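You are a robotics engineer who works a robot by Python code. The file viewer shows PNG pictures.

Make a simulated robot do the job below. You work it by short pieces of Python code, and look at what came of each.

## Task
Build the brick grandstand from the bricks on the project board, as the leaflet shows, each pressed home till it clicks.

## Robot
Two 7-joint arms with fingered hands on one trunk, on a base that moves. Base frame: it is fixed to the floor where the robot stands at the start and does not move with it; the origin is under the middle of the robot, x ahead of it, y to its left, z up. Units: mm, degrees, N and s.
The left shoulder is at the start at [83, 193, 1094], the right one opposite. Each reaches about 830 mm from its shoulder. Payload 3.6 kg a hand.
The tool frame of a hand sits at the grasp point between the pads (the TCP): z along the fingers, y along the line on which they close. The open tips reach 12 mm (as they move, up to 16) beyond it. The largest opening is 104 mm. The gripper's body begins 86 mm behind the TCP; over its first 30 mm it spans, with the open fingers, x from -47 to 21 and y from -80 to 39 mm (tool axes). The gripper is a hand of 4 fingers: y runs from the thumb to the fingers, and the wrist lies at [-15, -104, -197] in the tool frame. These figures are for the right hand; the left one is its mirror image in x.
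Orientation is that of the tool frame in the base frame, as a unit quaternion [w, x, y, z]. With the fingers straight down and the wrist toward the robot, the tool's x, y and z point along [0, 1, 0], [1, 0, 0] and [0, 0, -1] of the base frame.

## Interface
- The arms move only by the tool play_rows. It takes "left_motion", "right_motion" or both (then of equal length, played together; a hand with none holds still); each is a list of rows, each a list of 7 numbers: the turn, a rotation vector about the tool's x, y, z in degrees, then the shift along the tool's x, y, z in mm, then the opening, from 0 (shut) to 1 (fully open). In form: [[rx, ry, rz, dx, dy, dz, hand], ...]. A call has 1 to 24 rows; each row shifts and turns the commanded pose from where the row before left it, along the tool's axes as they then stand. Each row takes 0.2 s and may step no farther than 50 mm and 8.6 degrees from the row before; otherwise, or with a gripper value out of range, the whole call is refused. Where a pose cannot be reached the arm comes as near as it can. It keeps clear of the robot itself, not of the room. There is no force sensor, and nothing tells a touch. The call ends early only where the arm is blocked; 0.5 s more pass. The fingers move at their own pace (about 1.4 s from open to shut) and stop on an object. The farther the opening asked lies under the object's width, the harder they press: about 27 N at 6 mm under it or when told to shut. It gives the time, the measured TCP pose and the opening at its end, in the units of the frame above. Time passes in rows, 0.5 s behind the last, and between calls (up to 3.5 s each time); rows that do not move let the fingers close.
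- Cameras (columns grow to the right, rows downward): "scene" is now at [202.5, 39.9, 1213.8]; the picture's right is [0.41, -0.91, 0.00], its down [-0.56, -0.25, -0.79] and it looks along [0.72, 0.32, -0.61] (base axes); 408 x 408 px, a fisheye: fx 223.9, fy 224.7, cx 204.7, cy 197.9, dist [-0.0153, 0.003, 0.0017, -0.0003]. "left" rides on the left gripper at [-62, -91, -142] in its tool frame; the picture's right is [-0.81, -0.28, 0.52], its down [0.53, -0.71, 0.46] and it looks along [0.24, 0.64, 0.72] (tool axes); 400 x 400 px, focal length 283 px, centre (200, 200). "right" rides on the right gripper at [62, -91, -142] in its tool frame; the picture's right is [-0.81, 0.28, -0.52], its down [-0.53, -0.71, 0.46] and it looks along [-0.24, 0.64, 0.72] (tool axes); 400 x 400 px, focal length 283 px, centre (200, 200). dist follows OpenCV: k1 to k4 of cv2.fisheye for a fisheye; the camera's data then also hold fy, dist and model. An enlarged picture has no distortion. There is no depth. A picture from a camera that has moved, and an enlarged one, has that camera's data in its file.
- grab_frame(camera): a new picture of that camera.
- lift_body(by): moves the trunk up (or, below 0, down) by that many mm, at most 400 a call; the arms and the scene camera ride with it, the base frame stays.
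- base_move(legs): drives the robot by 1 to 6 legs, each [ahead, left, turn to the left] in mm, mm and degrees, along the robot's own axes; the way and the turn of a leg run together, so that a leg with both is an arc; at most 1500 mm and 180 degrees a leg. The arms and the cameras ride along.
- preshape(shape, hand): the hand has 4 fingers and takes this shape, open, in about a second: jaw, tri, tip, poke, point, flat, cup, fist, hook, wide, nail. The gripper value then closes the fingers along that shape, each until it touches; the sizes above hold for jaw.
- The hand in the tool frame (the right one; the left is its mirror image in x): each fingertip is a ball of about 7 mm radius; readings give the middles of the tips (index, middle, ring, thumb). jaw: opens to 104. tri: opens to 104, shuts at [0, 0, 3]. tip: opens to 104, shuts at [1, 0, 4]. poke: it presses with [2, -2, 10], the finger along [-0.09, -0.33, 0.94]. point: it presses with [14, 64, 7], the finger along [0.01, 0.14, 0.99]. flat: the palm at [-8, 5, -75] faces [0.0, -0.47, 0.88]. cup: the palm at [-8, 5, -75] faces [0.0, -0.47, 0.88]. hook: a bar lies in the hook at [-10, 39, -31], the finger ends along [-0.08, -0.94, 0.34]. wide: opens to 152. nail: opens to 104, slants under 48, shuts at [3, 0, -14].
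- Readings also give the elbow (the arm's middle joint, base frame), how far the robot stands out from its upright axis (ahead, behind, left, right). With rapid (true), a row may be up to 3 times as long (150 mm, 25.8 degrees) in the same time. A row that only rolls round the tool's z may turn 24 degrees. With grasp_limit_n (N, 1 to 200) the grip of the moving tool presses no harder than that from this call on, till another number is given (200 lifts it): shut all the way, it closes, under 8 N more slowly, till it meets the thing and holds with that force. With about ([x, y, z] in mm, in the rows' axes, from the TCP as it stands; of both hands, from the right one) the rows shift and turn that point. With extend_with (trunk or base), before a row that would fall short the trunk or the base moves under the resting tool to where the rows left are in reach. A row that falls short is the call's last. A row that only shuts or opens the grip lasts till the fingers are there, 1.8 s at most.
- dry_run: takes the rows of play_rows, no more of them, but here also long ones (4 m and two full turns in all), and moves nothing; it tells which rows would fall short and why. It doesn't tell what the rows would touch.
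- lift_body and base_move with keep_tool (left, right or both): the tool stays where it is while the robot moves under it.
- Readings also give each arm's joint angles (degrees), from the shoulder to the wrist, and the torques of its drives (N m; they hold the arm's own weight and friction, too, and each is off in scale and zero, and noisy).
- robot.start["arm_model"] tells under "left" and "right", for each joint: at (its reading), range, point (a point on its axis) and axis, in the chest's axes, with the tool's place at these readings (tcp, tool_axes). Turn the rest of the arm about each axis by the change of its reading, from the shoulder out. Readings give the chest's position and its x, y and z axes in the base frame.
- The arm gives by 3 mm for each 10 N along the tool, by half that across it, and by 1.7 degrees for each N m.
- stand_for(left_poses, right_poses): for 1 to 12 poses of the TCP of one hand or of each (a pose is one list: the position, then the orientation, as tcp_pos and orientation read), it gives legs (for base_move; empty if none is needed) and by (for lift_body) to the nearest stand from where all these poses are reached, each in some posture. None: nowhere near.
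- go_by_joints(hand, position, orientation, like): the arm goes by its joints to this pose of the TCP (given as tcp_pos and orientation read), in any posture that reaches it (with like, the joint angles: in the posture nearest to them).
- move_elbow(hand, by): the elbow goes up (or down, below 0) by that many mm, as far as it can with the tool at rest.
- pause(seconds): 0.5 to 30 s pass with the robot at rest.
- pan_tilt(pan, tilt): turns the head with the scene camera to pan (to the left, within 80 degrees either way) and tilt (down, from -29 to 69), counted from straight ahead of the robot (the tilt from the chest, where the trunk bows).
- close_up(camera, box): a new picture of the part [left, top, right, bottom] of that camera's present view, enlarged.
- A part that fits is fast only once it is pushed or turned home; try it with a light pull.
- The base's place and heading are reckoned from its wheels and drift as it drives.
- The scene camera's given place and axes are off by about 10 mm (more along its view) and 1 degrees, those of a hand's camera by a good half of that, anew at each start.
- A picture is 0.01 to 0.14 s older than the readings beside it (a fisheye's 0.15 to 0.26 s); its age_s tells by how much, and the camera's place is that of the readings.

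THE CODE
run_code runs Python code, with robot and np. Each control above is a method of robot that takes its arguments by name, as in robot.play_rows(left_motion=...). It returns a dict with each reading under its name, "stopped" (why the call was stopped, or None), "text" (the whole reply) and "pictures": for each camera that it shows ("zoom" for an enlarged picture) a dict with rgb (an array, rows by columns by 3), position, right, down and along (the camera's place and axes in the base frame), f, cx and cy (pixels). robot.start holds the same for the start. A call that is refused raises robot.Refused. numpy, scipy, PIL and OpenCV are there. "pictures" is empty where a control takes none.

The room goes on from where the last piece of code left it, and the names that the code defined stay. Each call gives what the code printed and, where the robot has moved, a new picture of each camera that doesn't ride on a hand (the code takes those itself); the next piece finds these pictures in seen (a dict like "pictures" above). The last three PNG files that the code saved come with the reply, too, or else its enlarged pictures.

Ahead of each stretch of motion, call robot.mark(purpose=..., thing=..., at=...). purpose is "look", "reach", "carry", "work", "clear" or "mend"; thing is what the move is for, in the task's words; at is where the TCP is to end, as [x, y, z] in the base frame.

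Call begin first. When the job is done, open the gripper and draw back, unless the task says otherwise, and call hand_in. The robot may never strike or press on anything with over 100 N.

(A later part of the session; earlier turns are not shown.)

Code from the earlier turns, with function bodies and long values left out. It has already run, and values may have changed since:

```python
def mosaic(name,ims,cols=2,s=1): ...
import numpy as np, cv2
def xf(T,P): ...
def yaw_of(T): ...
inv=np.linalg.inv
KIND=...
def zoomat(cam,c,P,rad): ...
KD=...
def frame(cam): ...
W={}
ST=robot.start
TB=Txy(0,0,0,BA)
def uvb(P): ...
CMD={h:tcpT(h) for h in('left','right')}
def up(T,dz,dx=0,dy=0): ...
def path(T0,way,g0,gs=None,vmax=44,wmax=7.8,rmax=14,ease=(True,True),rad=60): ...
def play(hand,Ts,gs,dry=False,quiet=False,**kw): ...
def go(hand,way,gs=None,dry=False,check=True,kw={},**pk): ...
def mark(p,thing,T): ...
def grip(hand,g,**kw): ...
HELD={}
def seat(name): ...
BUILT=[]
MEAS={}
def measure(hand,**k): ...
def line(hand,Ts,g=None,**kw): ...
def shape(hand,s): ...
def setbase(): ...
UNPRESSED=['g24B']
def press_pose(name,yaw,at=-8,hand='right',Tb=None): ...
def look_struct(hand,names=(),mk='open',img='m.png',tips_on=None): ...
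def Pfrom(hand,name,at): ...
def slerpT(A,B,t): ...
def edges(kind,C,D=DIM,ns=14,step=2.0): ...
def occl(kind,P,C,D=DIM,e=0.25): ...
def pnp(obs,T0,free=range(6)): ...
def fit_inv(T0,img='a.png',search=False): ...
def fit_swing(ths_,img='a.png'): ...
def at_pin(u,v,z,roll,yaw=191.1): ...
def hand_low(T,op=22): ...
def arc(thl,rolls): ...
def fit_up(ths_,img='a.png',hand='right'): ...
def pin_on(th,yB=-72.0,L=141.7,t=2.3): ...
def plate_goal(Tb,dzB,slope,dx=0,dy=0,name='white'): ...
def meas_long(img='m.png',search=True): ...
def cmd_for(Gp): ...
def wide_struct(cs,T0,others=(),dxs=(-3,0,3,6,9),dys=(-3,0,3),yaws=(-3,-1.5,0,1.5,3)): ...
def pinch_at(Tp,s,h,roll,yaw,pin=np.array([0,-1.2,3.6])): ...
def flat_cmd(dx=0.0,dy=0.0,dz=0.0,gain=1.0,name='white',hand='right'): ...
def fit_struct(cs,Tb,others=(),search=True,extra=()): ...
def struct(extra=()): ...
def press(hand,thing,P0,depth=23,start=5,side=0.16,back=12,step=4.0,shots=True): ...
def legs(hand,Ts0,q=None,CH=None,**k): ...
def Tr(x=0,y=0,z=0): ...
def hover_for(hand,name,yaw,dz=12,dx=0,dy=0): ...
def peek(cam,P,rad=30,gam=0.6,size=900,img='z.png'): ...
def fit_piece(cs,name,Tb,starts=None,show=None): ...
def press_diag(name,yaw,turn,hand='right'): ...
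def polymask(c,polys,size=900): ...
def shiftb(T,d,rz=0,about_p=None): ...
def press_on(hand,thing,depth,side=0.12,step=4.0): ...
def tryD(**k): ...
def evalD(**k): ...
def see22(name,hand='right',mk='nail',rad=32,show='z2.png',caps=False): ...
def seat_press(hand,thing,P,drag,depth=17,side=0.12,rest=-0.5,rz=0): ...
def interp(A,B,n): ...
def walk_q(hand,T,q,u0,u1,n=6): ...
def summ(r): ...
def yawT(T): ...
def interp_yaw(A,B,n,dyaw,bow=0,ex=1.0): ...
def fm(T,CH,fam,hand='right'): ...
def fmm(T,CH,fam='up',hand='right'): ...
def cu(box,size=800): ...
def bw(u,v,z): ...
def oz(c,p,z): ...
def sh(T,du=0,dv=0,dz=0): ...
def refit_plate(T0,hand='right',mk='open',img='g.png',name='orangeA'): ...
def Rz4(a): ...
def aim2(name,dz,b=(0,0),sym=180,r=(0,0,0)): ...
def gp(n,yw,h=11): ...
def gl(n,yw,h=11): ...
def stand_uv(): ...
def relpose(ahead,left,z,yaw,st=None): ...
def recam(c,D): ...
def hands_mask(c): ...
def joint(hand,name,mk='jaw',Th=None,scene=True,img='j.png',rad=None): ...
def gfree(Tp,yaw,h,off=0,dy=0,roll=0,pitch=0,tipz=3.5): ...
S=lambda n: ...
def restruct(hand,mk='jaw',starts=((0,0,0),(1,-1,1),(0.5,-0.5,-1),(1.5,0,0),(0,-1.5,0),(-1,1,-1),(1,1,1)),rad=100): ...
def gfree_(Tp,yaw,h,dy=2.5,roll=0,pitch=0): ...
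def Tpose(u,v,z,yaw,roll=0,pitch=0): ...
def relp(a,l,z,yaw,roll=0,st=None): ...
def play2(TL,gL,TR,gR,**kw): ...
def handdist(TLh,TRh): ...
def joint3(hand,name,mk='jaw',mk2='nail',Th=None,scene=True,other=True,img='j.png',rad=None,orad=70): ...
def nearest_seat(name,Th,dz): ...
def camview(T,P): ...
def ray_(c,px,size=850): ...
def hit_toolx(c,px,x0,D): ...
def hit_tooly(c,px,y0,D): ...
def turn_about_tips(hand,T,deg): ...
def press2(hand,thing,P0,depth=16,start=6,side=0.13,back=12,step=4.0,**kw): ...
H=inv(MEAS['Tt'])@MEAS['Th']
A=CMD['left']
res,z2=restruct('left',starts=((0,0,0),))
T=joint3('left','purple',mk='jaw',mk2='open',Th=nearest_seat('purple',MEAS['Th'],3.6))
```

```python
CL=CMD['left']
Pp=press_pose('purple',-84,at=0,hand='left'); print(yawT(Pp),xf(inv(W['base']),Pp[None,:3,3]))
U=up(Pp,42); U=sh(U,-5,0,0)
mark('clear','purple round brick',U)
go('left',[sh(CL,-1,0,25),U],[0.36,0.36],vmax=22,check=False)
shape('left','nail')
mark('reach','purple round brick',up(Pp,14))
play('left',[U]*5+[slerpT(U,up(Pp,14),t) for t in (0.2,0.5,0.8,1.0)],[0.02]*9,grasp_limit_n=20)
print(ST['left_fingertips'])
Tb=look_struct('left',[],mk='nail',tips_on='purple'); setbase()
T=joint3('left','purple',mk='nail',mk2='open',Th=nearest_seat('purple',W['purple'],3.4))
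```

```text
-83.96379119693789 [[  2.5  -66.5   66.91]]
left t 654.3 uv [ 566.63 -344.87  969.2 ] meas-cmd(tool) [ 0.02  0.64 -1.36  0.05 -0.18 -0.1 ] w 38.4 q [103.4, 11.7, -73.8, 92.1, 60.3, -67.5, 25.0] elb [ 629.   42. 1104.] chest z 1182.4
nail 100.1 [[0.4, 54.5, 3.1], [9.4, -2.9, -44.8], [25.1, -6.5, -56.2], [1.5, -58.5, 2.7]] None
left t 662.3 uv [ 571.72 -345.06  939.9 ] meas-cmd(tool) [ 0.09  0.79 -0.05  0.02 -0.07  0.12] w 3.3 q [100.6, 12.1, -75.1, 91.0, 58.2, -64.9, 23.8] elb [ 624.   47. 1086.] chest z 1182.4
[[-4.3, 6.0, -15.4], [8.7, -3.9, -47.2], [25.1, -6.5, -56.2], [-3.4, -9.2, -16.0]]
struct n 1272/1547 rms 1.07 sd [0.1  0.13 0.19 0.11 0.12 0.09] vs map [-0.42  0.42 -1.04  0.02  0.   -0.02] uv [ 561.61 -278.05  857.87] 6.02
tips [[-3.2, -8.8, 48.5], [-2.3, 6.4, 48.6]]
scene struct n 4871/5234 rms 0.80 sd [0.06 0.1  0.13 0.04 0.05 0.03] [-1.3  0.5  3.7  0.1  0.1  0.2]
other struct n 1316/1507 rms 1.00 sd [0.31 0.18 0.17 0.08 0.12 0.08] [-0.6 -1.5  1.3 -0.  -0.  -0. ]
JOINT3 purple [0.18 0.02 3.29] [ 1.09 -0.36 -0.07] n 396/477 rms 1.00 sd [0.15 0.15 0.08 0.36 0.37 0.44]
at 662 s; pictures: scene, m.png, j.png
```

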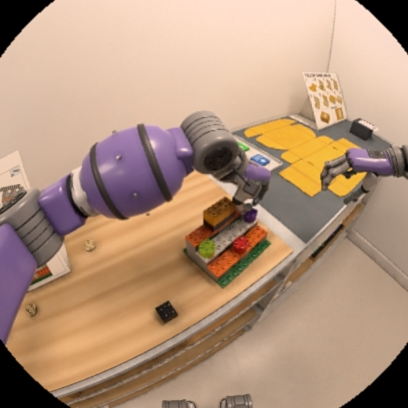

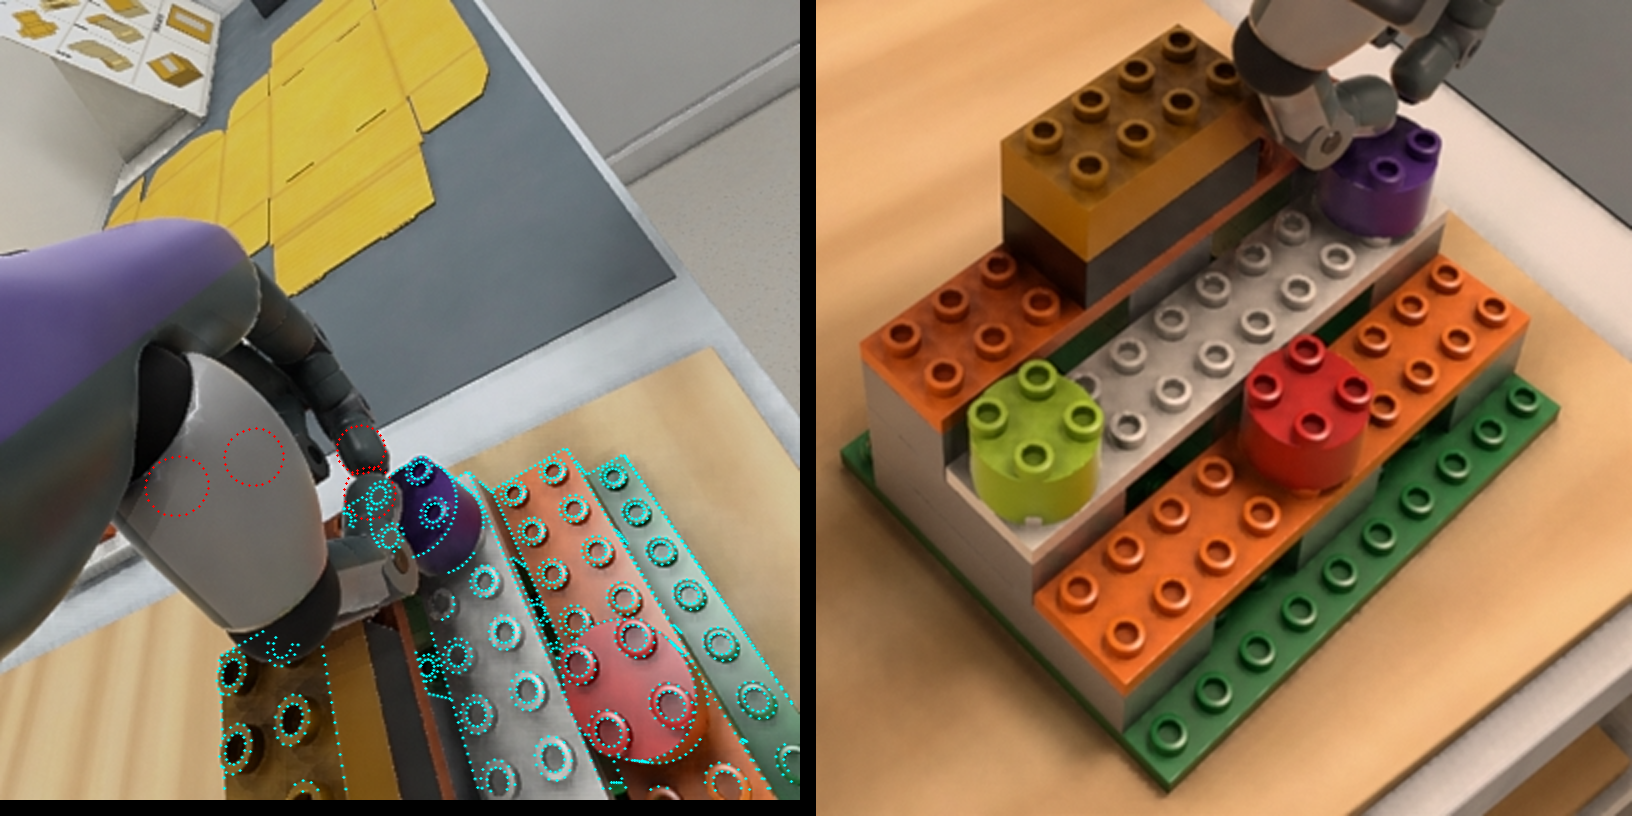

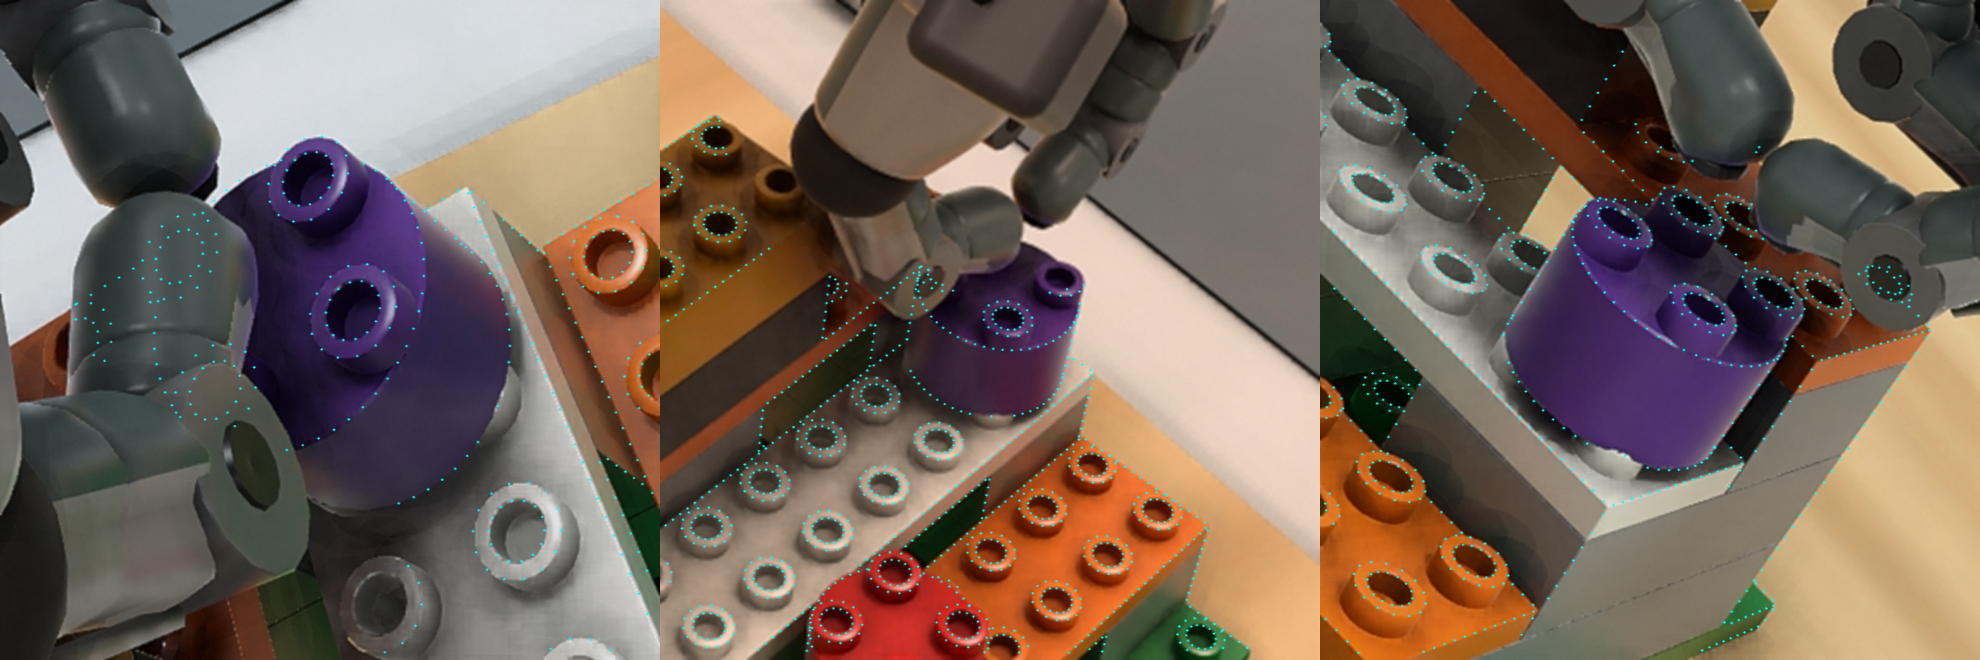

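```python
P=Pfrom('left','purple',(0,0))
press2('left','purple round brick',P,depth=16,grasp_limit_n=1)
UNPRESSED.remove('purple')
Tb=look_struct('left',[],mk='nail',tips_on='purple',img='m.png'); setbase()
T=joint3('left','purple',mk='nail',mk2='open',Th=nearest_seat('purple',W['purple'],0.5))
```

```text
left t 664.2 uv [ 571.59 -343.86  922.5 ] meas-cmd(tool) [ -2.66   3.47 -15.9   -1.17   0.02   0.12] w 7.2 q [99.1, 13.0, -76.6, 91.2, 56.3, -61.8, 24.0] elb [ 627.   54. 1078.] chest z 1180.6
force(tool) [  0.4   4.6 -20.9] tips [[-3.4, 7.7, -16.6], [-1.4, -8.4, -17.7]] None
struct n 1284/1558 rms 1.05 sd [0.09 0.12 0.18 0.1  0.12 0.08] vs map [ 1.45 -1.08  0.26 -0.04  0.08  0.17] uv [ 563.16 -278.97  858.13] 6.19
tips [[-1.0, -9.4, 41.6], [0.2, 7.6, 42.4]]
scene struct n 4796/5153 rms 0.81 sd [0.06 0.1  0.14 0.04 0.05 0.03] [-1.8  1.5  3.3  0.2  0.1  0.2]
other struct n 1215/1403 rms 0.99 sd [0.32 0.2  0.18 0.09 0.12 0.08] [-2.4 -0.   2.2  0.2 -0.2  0.1]
JOINT3 purple [ 0.12 -0.16  0.02] [-0.3  -0.53 -0.05] n 335/414 rms 1.03 sd [0.16 0.16 0.08 0.39 0.38 0.43]
at 665 s; pictures: scene, p.png, m.png, j.png
```

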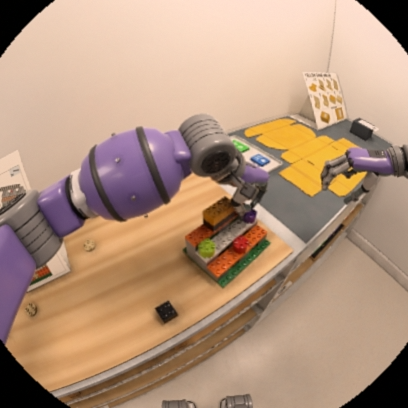

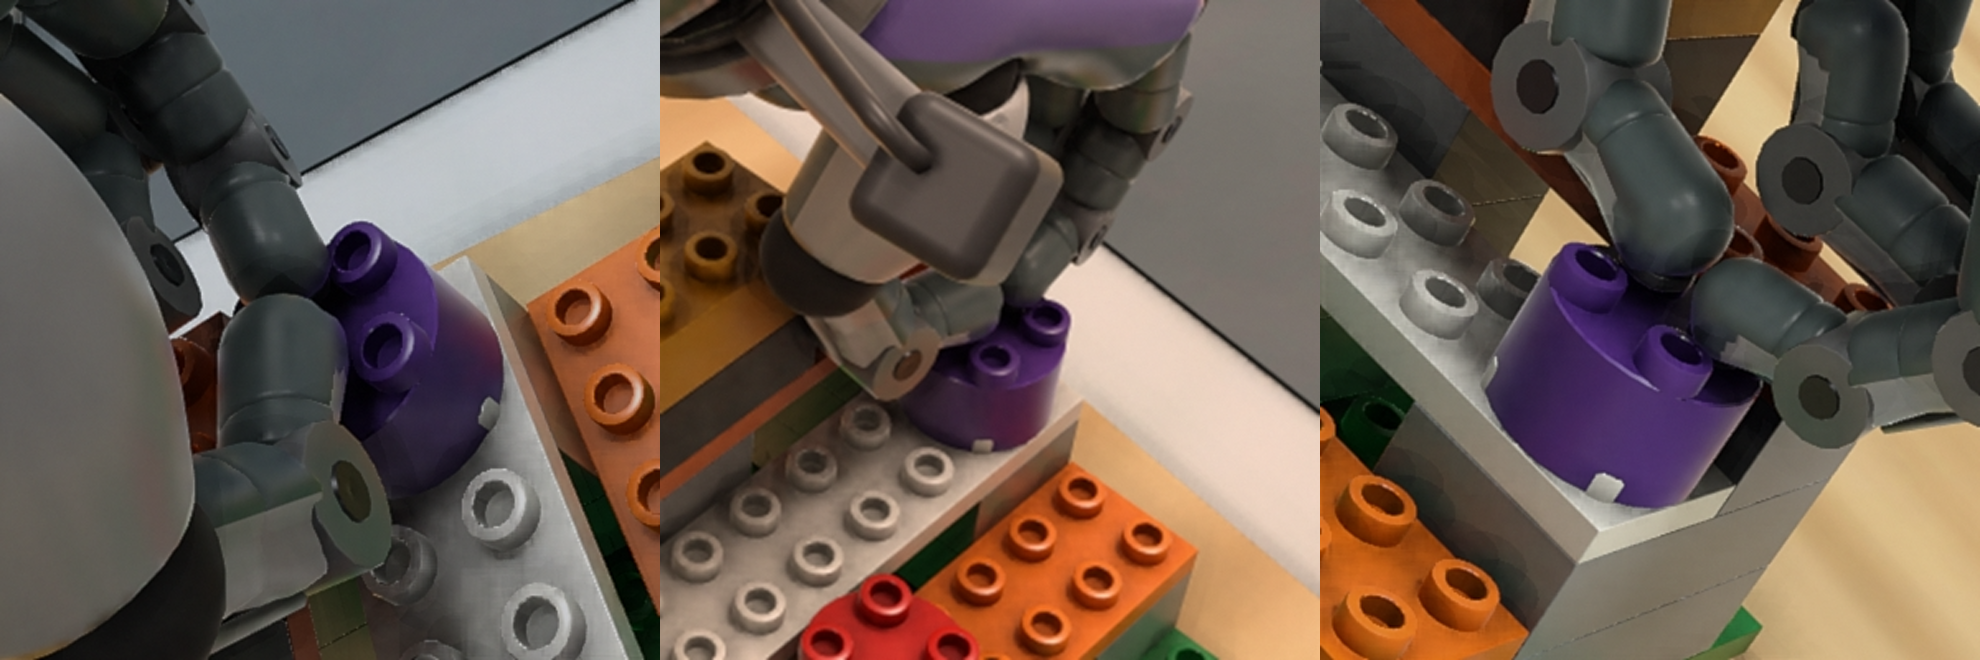

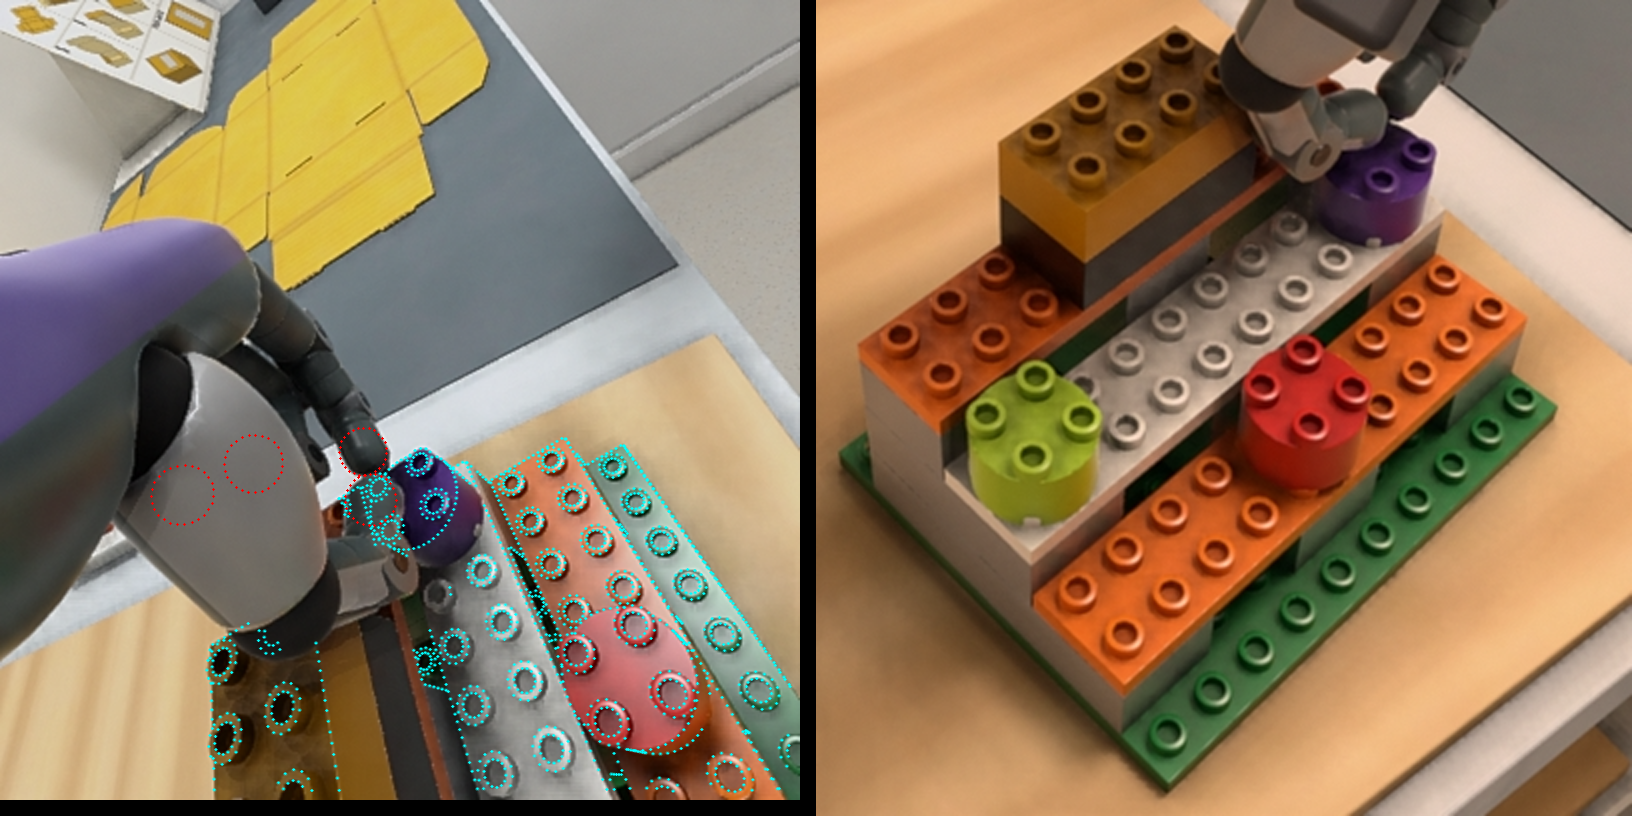

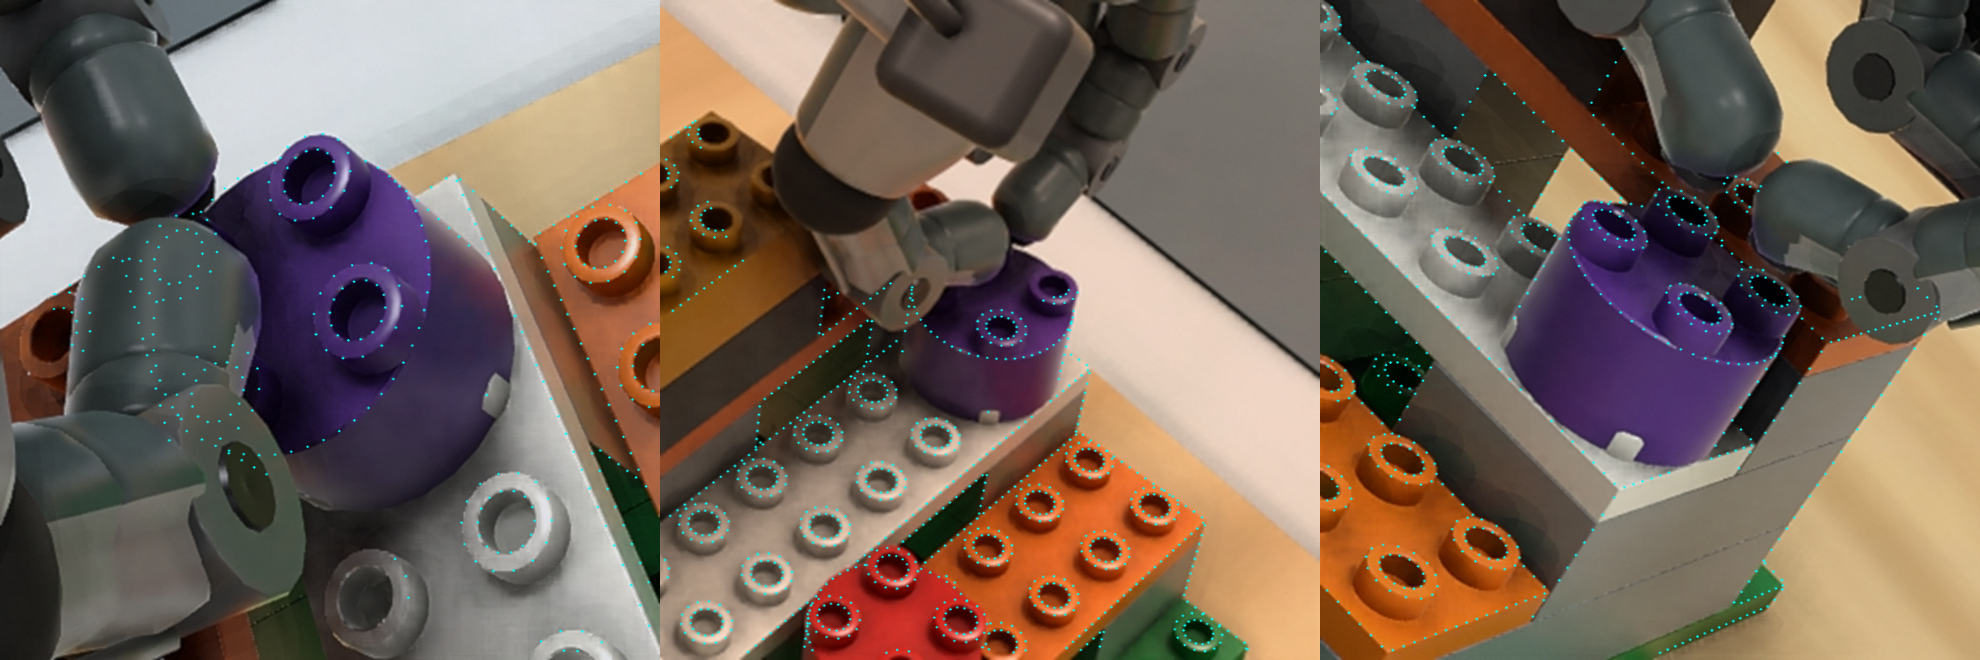

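```python
W['purple']=W['base']@seat('purple')
Pr=turn_about_tips('left',Pfrom('left','redR',(0,0)),-2)
CL=CMD['left']; Hh=shiftb(Pr,(-2,0,15))
way=[shiftb(CL,(-38,10,3)),shiftb(Pr,(-6,-8,26)),Hh]
Ts,gs=path(CL,way,0.02,None,vmax=24,rad=15); print([xf(inv(W['base'])@T,np.array([[-2.5,-1,-16.]]))[0].round().tolist() for T in Ts])
mark('reach','red round brick',Hh)
go('left',way,None,vmax=24,rad=15,check=False)
Tb=look_struct('left',[],mk='nail',tips_on='redR'); setbase()
T=joint3('left','redR',mk='nail',mk2='open',Th=nearest_seat('redR',W['redR'],3.5))
cr=frame('right'); zr=zoomat('right',cr,(MEAS['Tb']@np.array([-5,-20,85,1.]))[:3],65)
cs_=frame('scene'); zs_=zoomat('scene',cs_,(MEAS['Tb']@np.array([-5,-10,85,1.]))[:3],65)
mosaic('a.png',[cv2.resize(zr['rgb'],(850,850),interpolation=cv2.INTER_CUBIC),cv2.resize(zs_['rgb'],(850,850),interpolation=cv2.INTER_CUBIC)],2,1.0)
```

```text
[[-6.0, -61.0, 93.0], [-21.0, -57.0, 94.0], [-36.0, -43.0, 94.0], [-36.0, -21.0, 91.0], [-35.0, -7.0, 86.0], [-33.0, -0.0, 81.0], [-32.0, 2.0, 78.0]]
left t 667.3 uv [ 532.62 -283.15  920.3 ] meas-cmd(tool) [-1.15  1.11 -0.57  0.07 -0.26 -0.02] w 1.7 q [96.8, 21.5, -77.4, 109.7, 53.5, -66.4, 31.6] elb [ 639.   97. 1069.] chest z 1181.3
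struct n 1427/1731 rms 1.02 sd [0.08 0.1  0.12 0.08 0.1  0.06] vs map [-0.38  0.97  0.71  0.06  0.1   0.  ] uv [ 562.68 -278.05  858.84] 6.19
tips [[-3.3, -8.4, 45.9], [-1.4, 8.6, 46.6]]
scene struct n 2095/2248 rms 0.74 sd [0.08 0.14 0.21 0.05 0.08 0.04] [-1.4  0.4  2.5  0.1  0.   0.1]
other struct n 1650/1917 rms 1.03 sd [0.2  0.16 0.14 0.06 0.09 0.07] [-2.4 -1.1  1.8  0.2 -0.1  0. ]
JOINT3 redR [0.11 0.02 3.57] [-0.3  -0.55 -0.02] n 286/350 rms 1.14 sd [0.18 0.18 0.09 0.43 0.45 0.53]
at 667 s; pictures: scene, m.png, j.png, a.png
```

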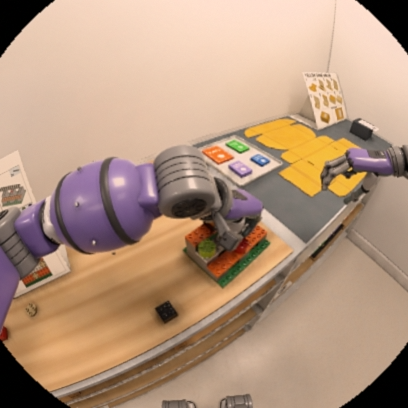

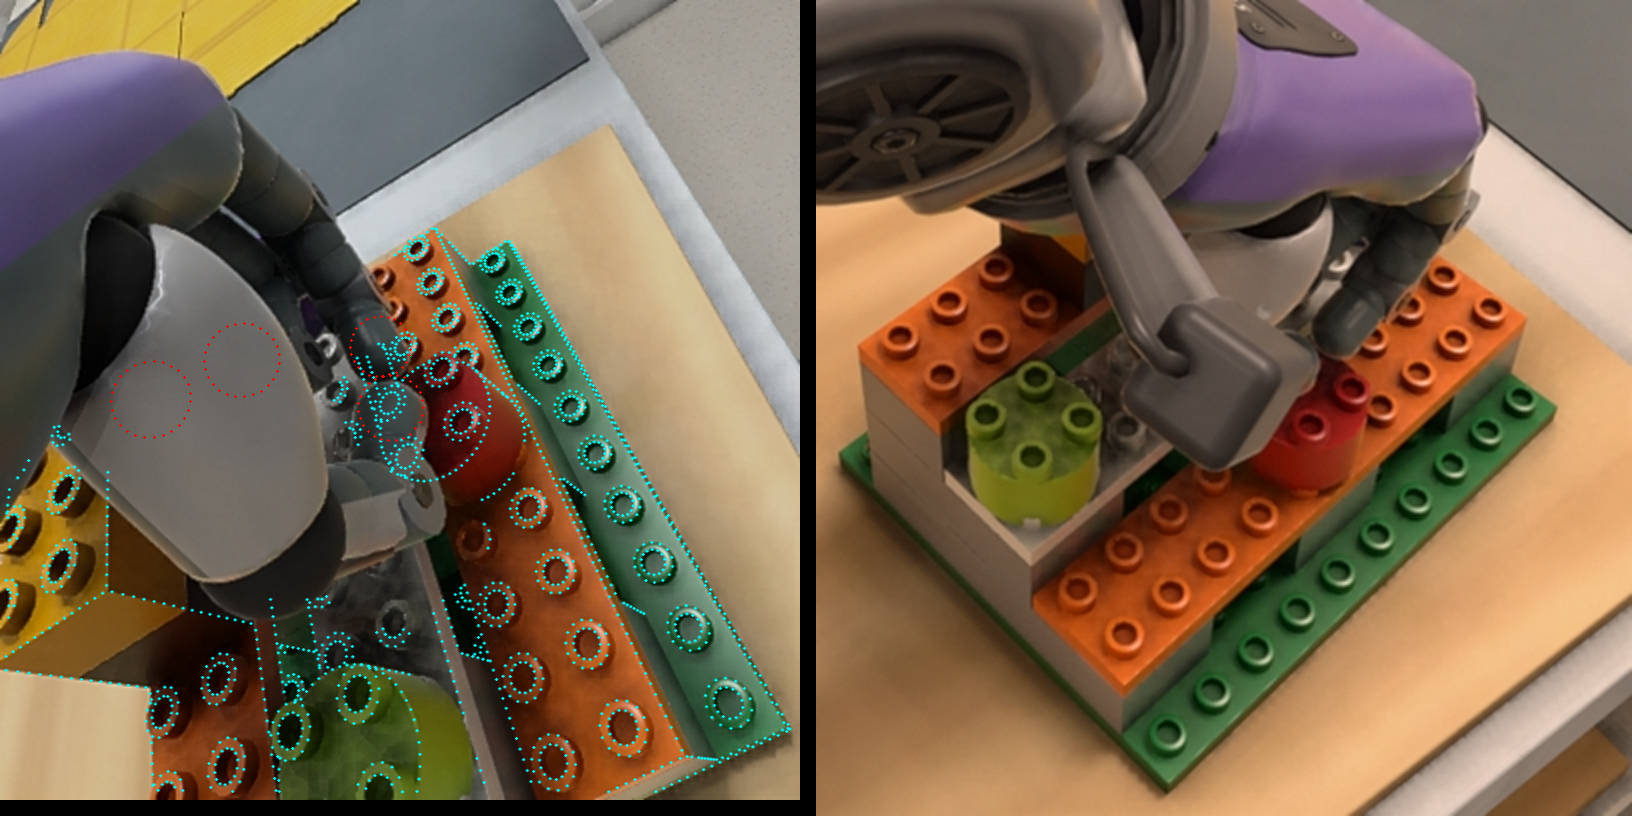

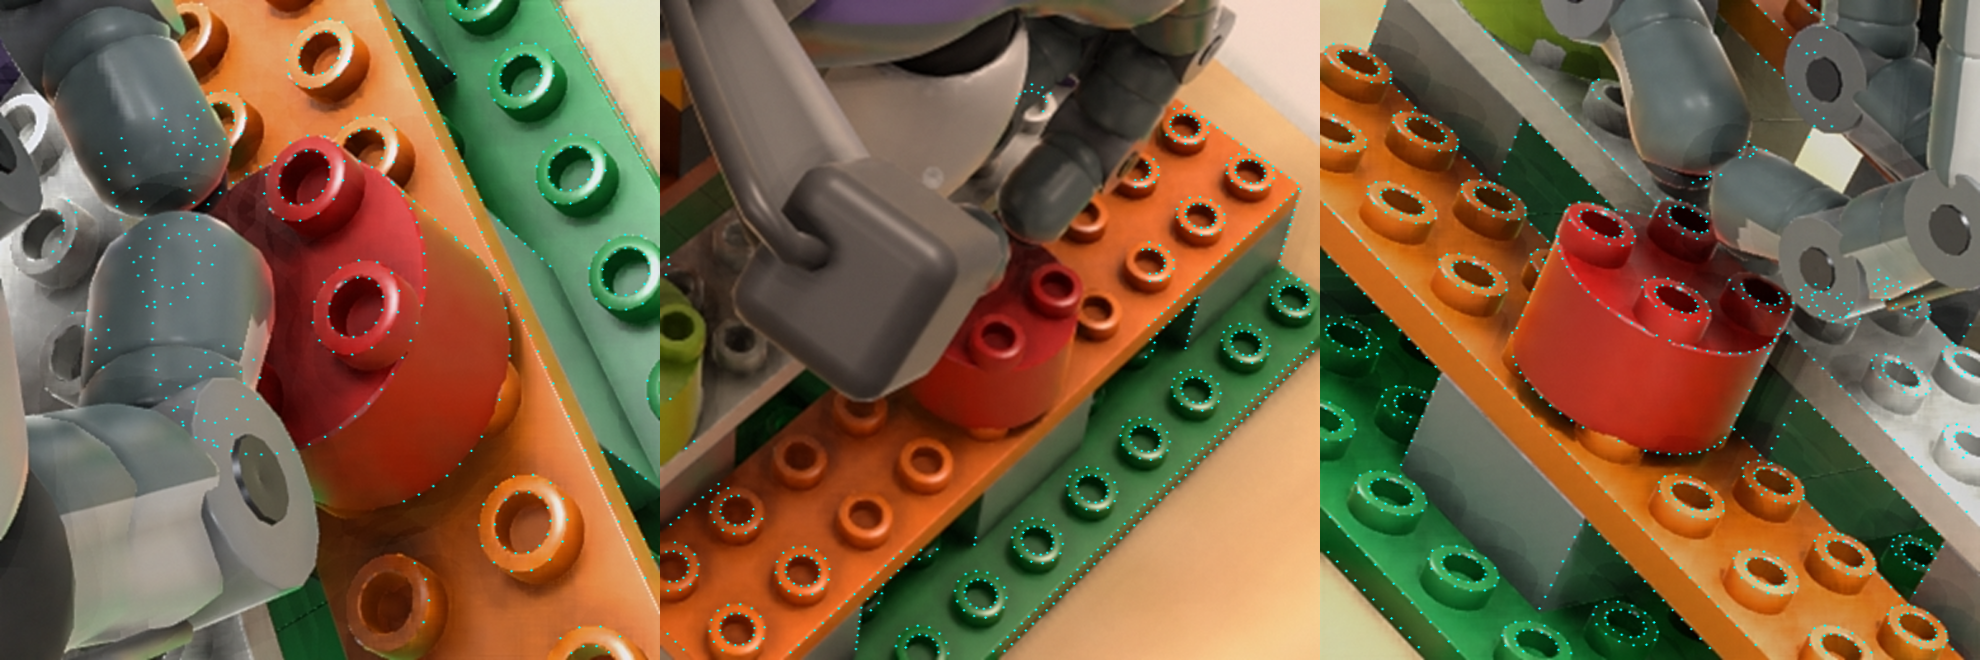

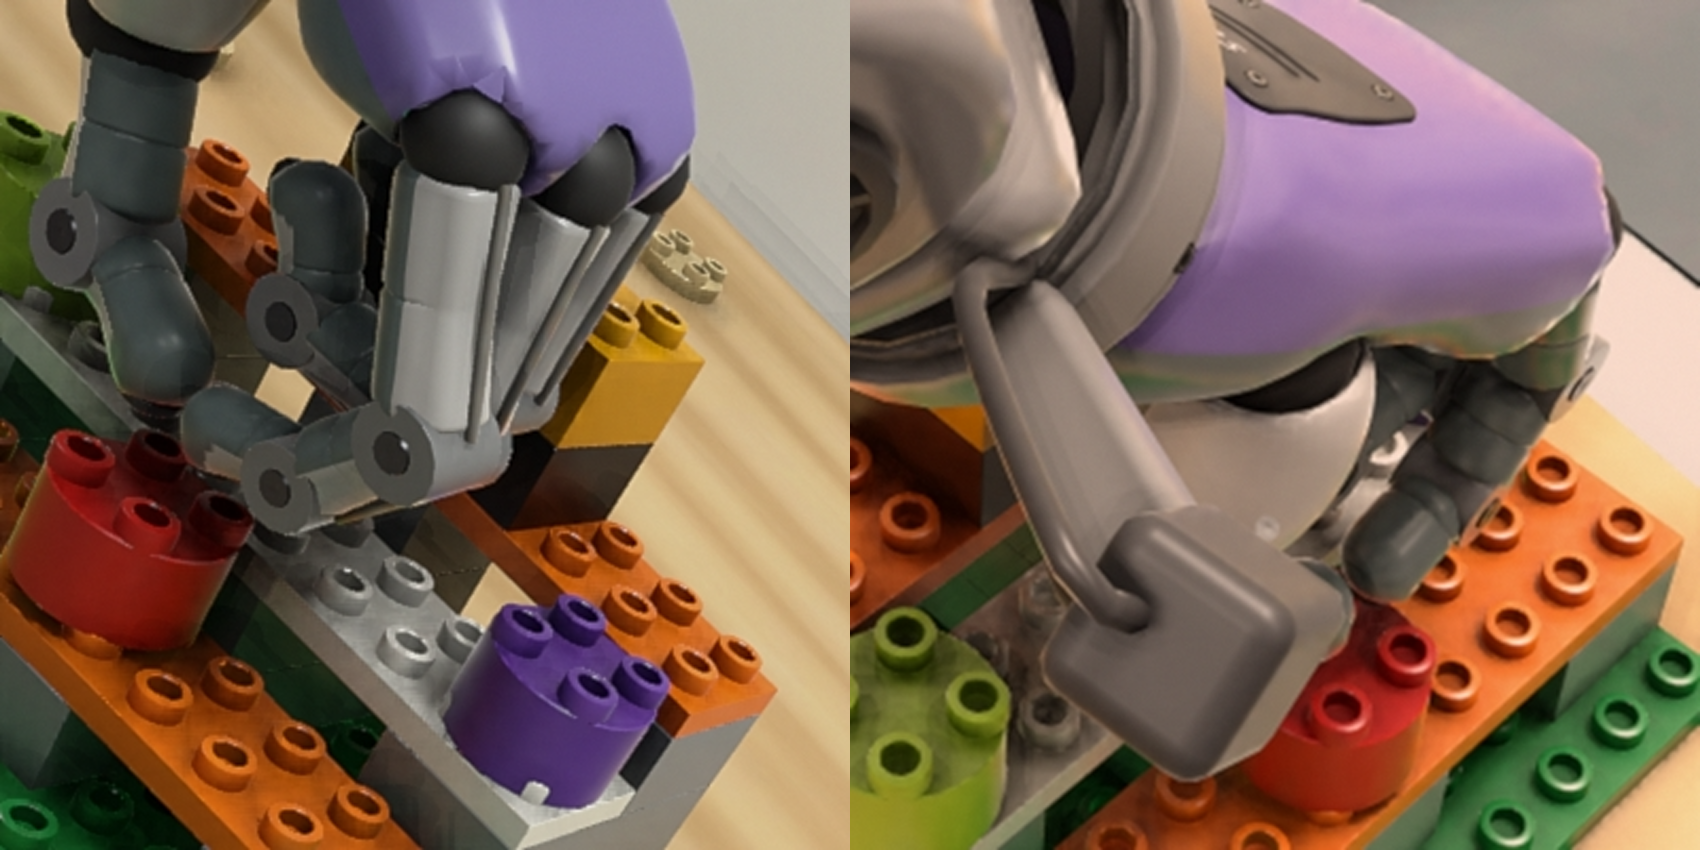

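```python
for nm,px,x0 in [('idx PIP',(392,455),-13.5),('idx DIP',(275,487),-12),('mid DIP',(282,322),1),('thumb IP',(62,230),-10)]:
    print(nm,hit_toolx(zr,px,x0,MEAS['Do']).round(1))
for nm,px in [('idx PIP far',(510,450)),('ring PIP far',(556,410)),('mid PIP far',(535,432))]:
    for y0 in (30,36,42):
        q=hit_tooly(zr,px,y0,MEAS['Do']); print(nm,q.round(1),xf(inv(MEAS['Tb'])@MEAS['Tt'],q[None])[0].round(1))
```

```text
idx PIP [-13.5  43.9 -34.8]
idx DIP [-12.   27.5 -16.1]
mid DIP [  1.    6.  -30.5]
thumb IP [-10.  -28.2 -21.6]
idx PIP far [ 35.   30.  -24.4] [  2.8 -31.7  88.5]
idx PIP far [ 25.4  36.  -29.2] [ -7.  -37.2  93.5]
idx PIP far [ 15.8  42.  -33.9] [-16.8 -42.6  98.4]
ring PIP far [ 41.5  30.  -32.7] [  9.4 -31.7  96.7]
ring PIP far [ 31.7  36.  -37.2] [ -0.7 -37.1 101.4]
ring PIP far [ 21.9  42.  -41.7] [-10.7 -42.6 106.1]
mid PIP far [ 39.1  30.  -28.2] [  6.9 -31.7  92.2]
mid PIP far [ 29.4  36.  -32.8] [ -3.1 -37.2  97. ]
mid PIP far [ 19.6  42.  -37.4] [-13.  -42.6 101.9]
at 667 s; pictures: none, as the robot has not moved
```

```python
P=turn_about_tips('left',Pfrom('left','redR',(0,0)),1.5)
press2('left','red round brick',P,depth=16,back=14)
UNPRESSED.remove('redR')
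Tb=look_struct('left',[],mk='nail',tips_on='redR',img='m.png'); setbase()
T=joint3('left','redR',mk='nail',mk2='open',Th=nearest_seat('redR',W['redR'],0.5))
```

```text
left t 668.9 uv [ 535.44 -283.55  903.9 ] meas-cmd(tool) [ -0.78   4.37 -15.1   -1.15  -0.08   0.21] w 7.6 q [94.3, 21.8, -78.1, 109.4, 49.6, -64.8, 32.9] elb [ 637.  104. 1056.] chest z 1181.8
force(tool) [ -0.4   3.7 -20.5] tips [[-3.3, 7.7, -15.8], [-2.6, -8.0, -18.6]] None
struct n 1445/1761 rms 1.12 sd [0.08 0.1  0.11 0.08 0.1  0.06] vs map [-0.94 -0.36 -1.54  0.08  0.3   0.05] uv [ 561.78 -278.5   857.3 ] 6.24
tips [[0.8, -10.4, 44.6], [2.1, 8.6, 45.4]]
scene struct n 2250/2406 rms 0.71 sd [0.07 0.13 0.2  0.05 0.08 0.03] [-0.5  0.8  4.1  0.  -0.2  0.1]
other struct n 868/1975 rms 1.32 sd [0.31 0.25 0.22 0.1  0.15 0.12] [-3.4 -2.1  1.4  0.3 -0.5  0.2]
JOINT3 redR [ 0.64 -0.52 -0.  ] [-0.87 -1.54 -0.3 ] n 196/342 rms 1.40 sd [0.23 0.25 0.14 0.62 0.59 0.55]
at 670 s; pictures: scene, p.png, m.png, j.png
```

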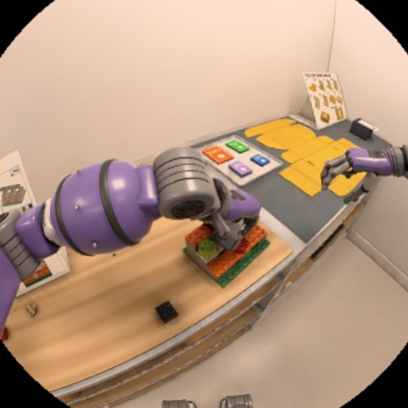

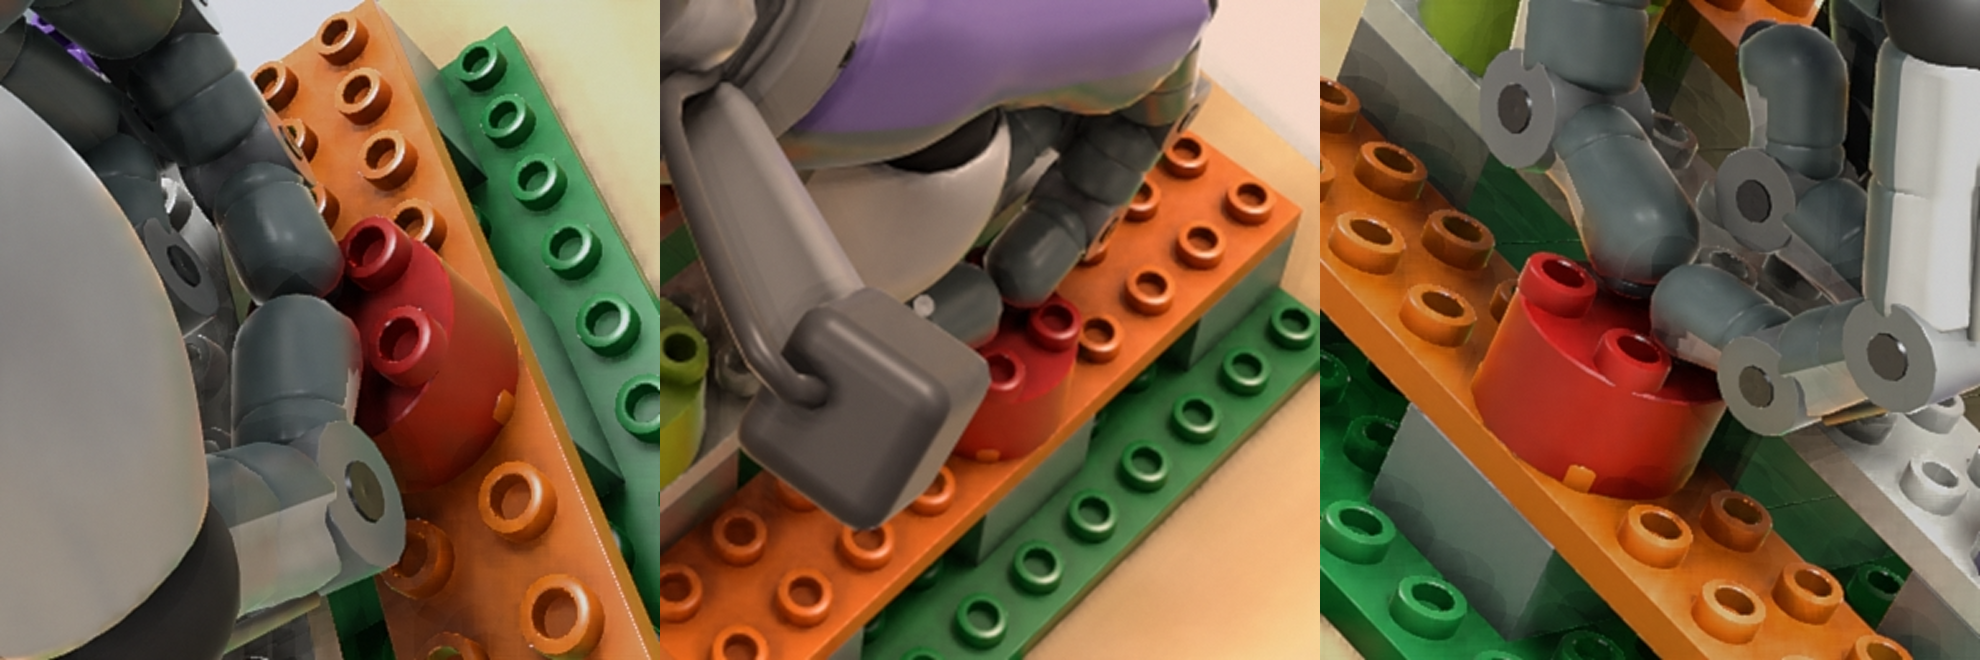

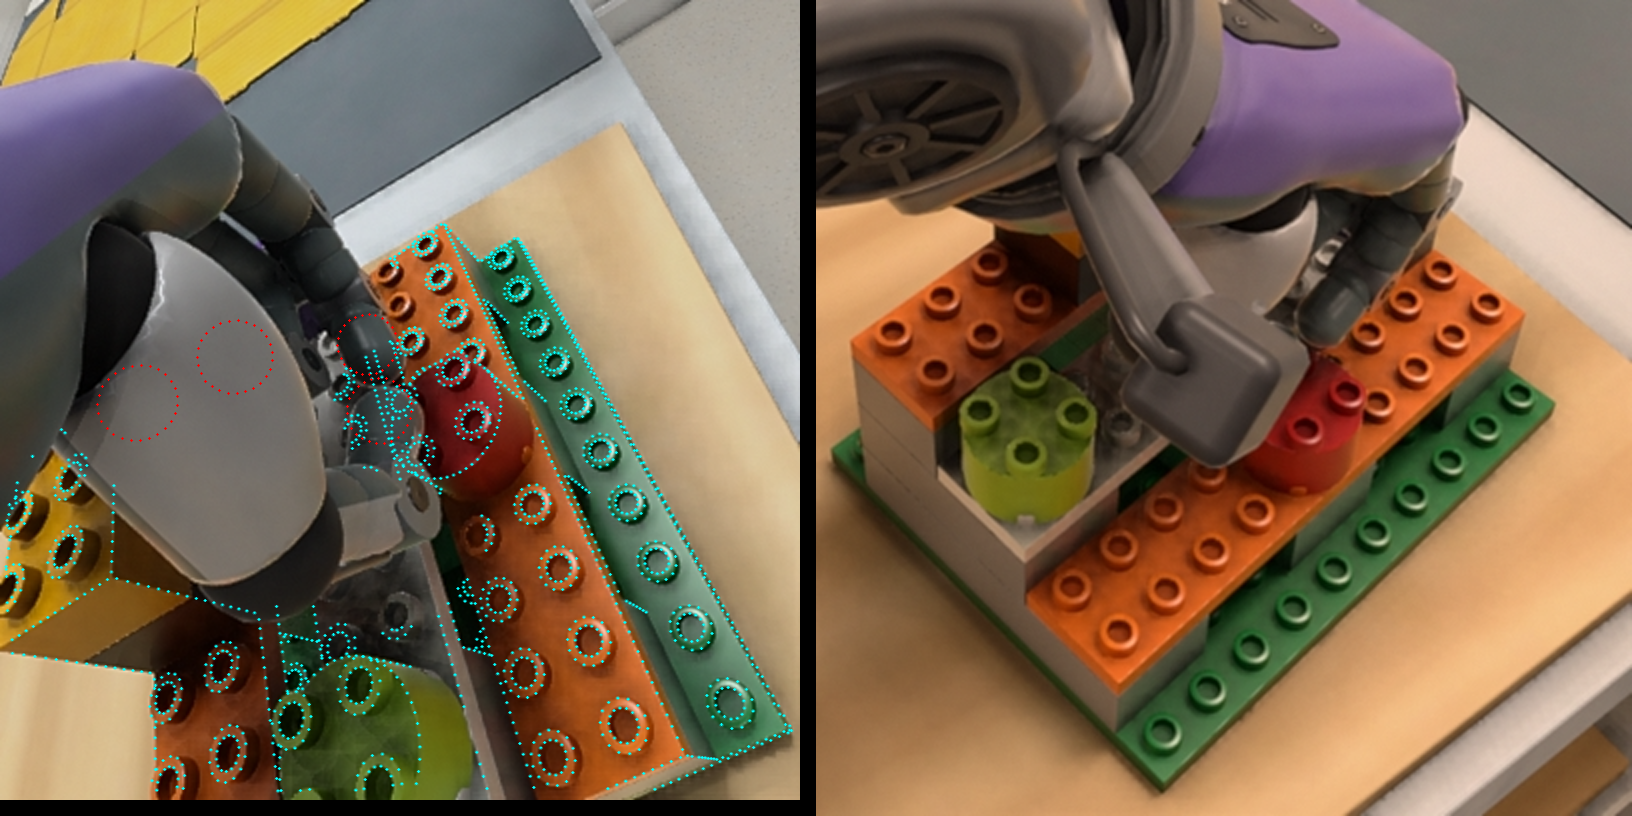

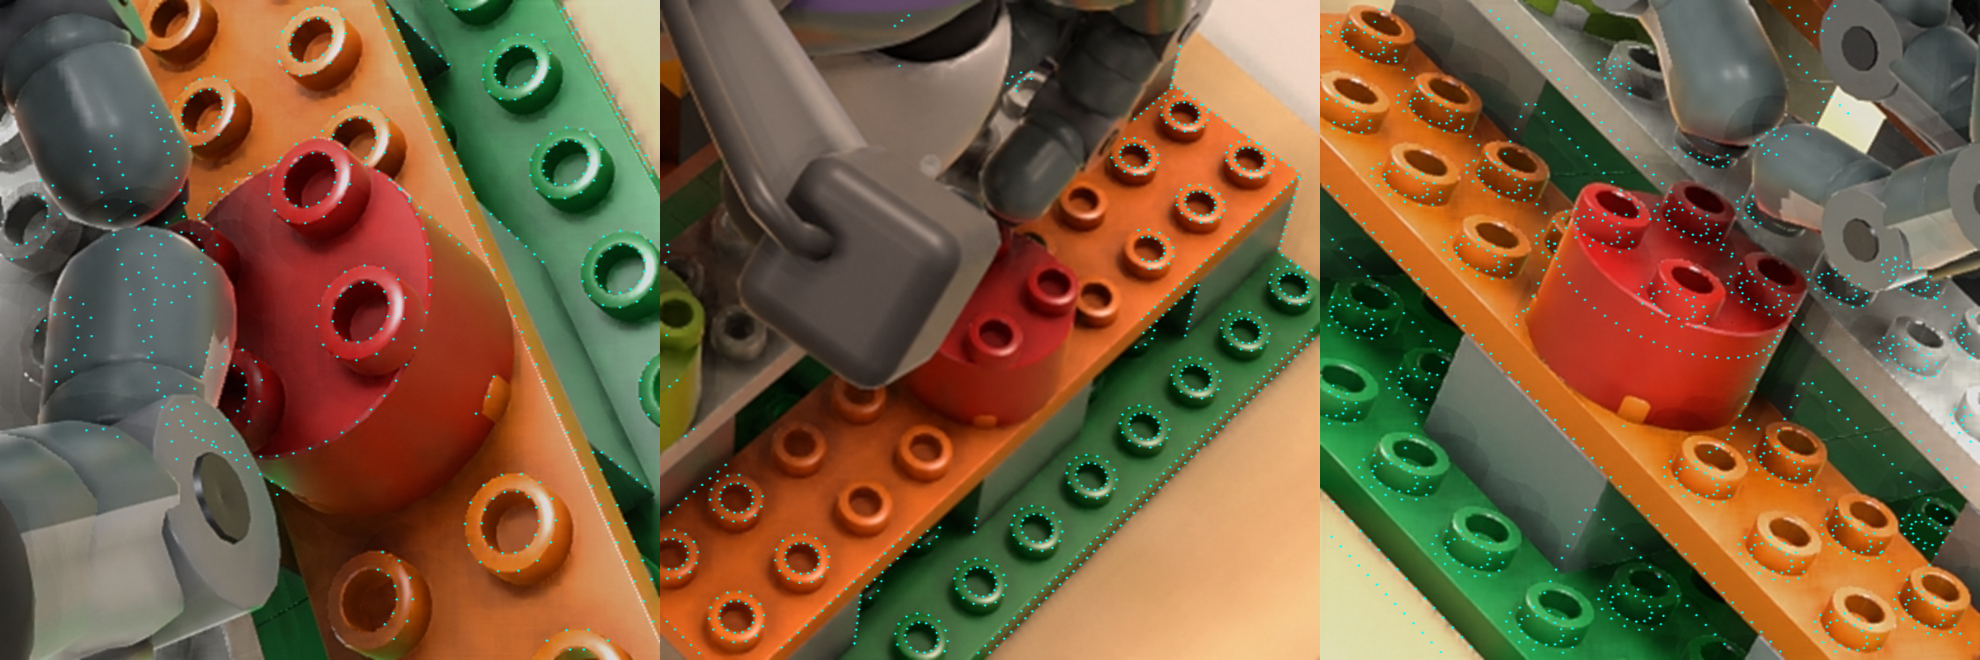

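```python
MEAS.pop('Do',None)
T=joint3('left','redR',mk='nail',mk2='open',Th=nearest_seat('redR',W['redR'],0.3))
W['redR']=W['base']@seat('redR')
for n in ('tanA','tanB','tanC'): print(n,uvb(W[n][:3,3])[0].round(1),round(yaw_of(inv(TB)@W[n]),1),KD[n],KIND[KD[n]])
```

```text
scene struct n 2253/2407 rms 0.71 sd [0.07 0.13 0.2  0.05 0.08 0.03] [-0.5  0.8  4.1  0.  -0.2  0.1]
other struct n 1656/1893 rms 1.03 sd [0.2  0.17 0.14 0.06 0.1  0.07] [-0.3 -0.9  3.9  0.1 -0.4  0. ]
JOINT3 redR [0.17 0.07 0.12] [ 0.12 -0.49 -0.17] n 265/334 rms 1.12 sd [0.18 0.2  0.09 0.46 0.46 0.47]
tanA [660.6 204.2 858.7] -59.5 rp (2, 2, 'hp', 1)
tanB [756.6  -1.  858.7] -50.7 rp (2, 2, 'hp', 1)
tanC [918.  -84.8 858.7] 16.0 rp (2, 2, 'hp', 1)
at 670 s; pictures: j.png
```

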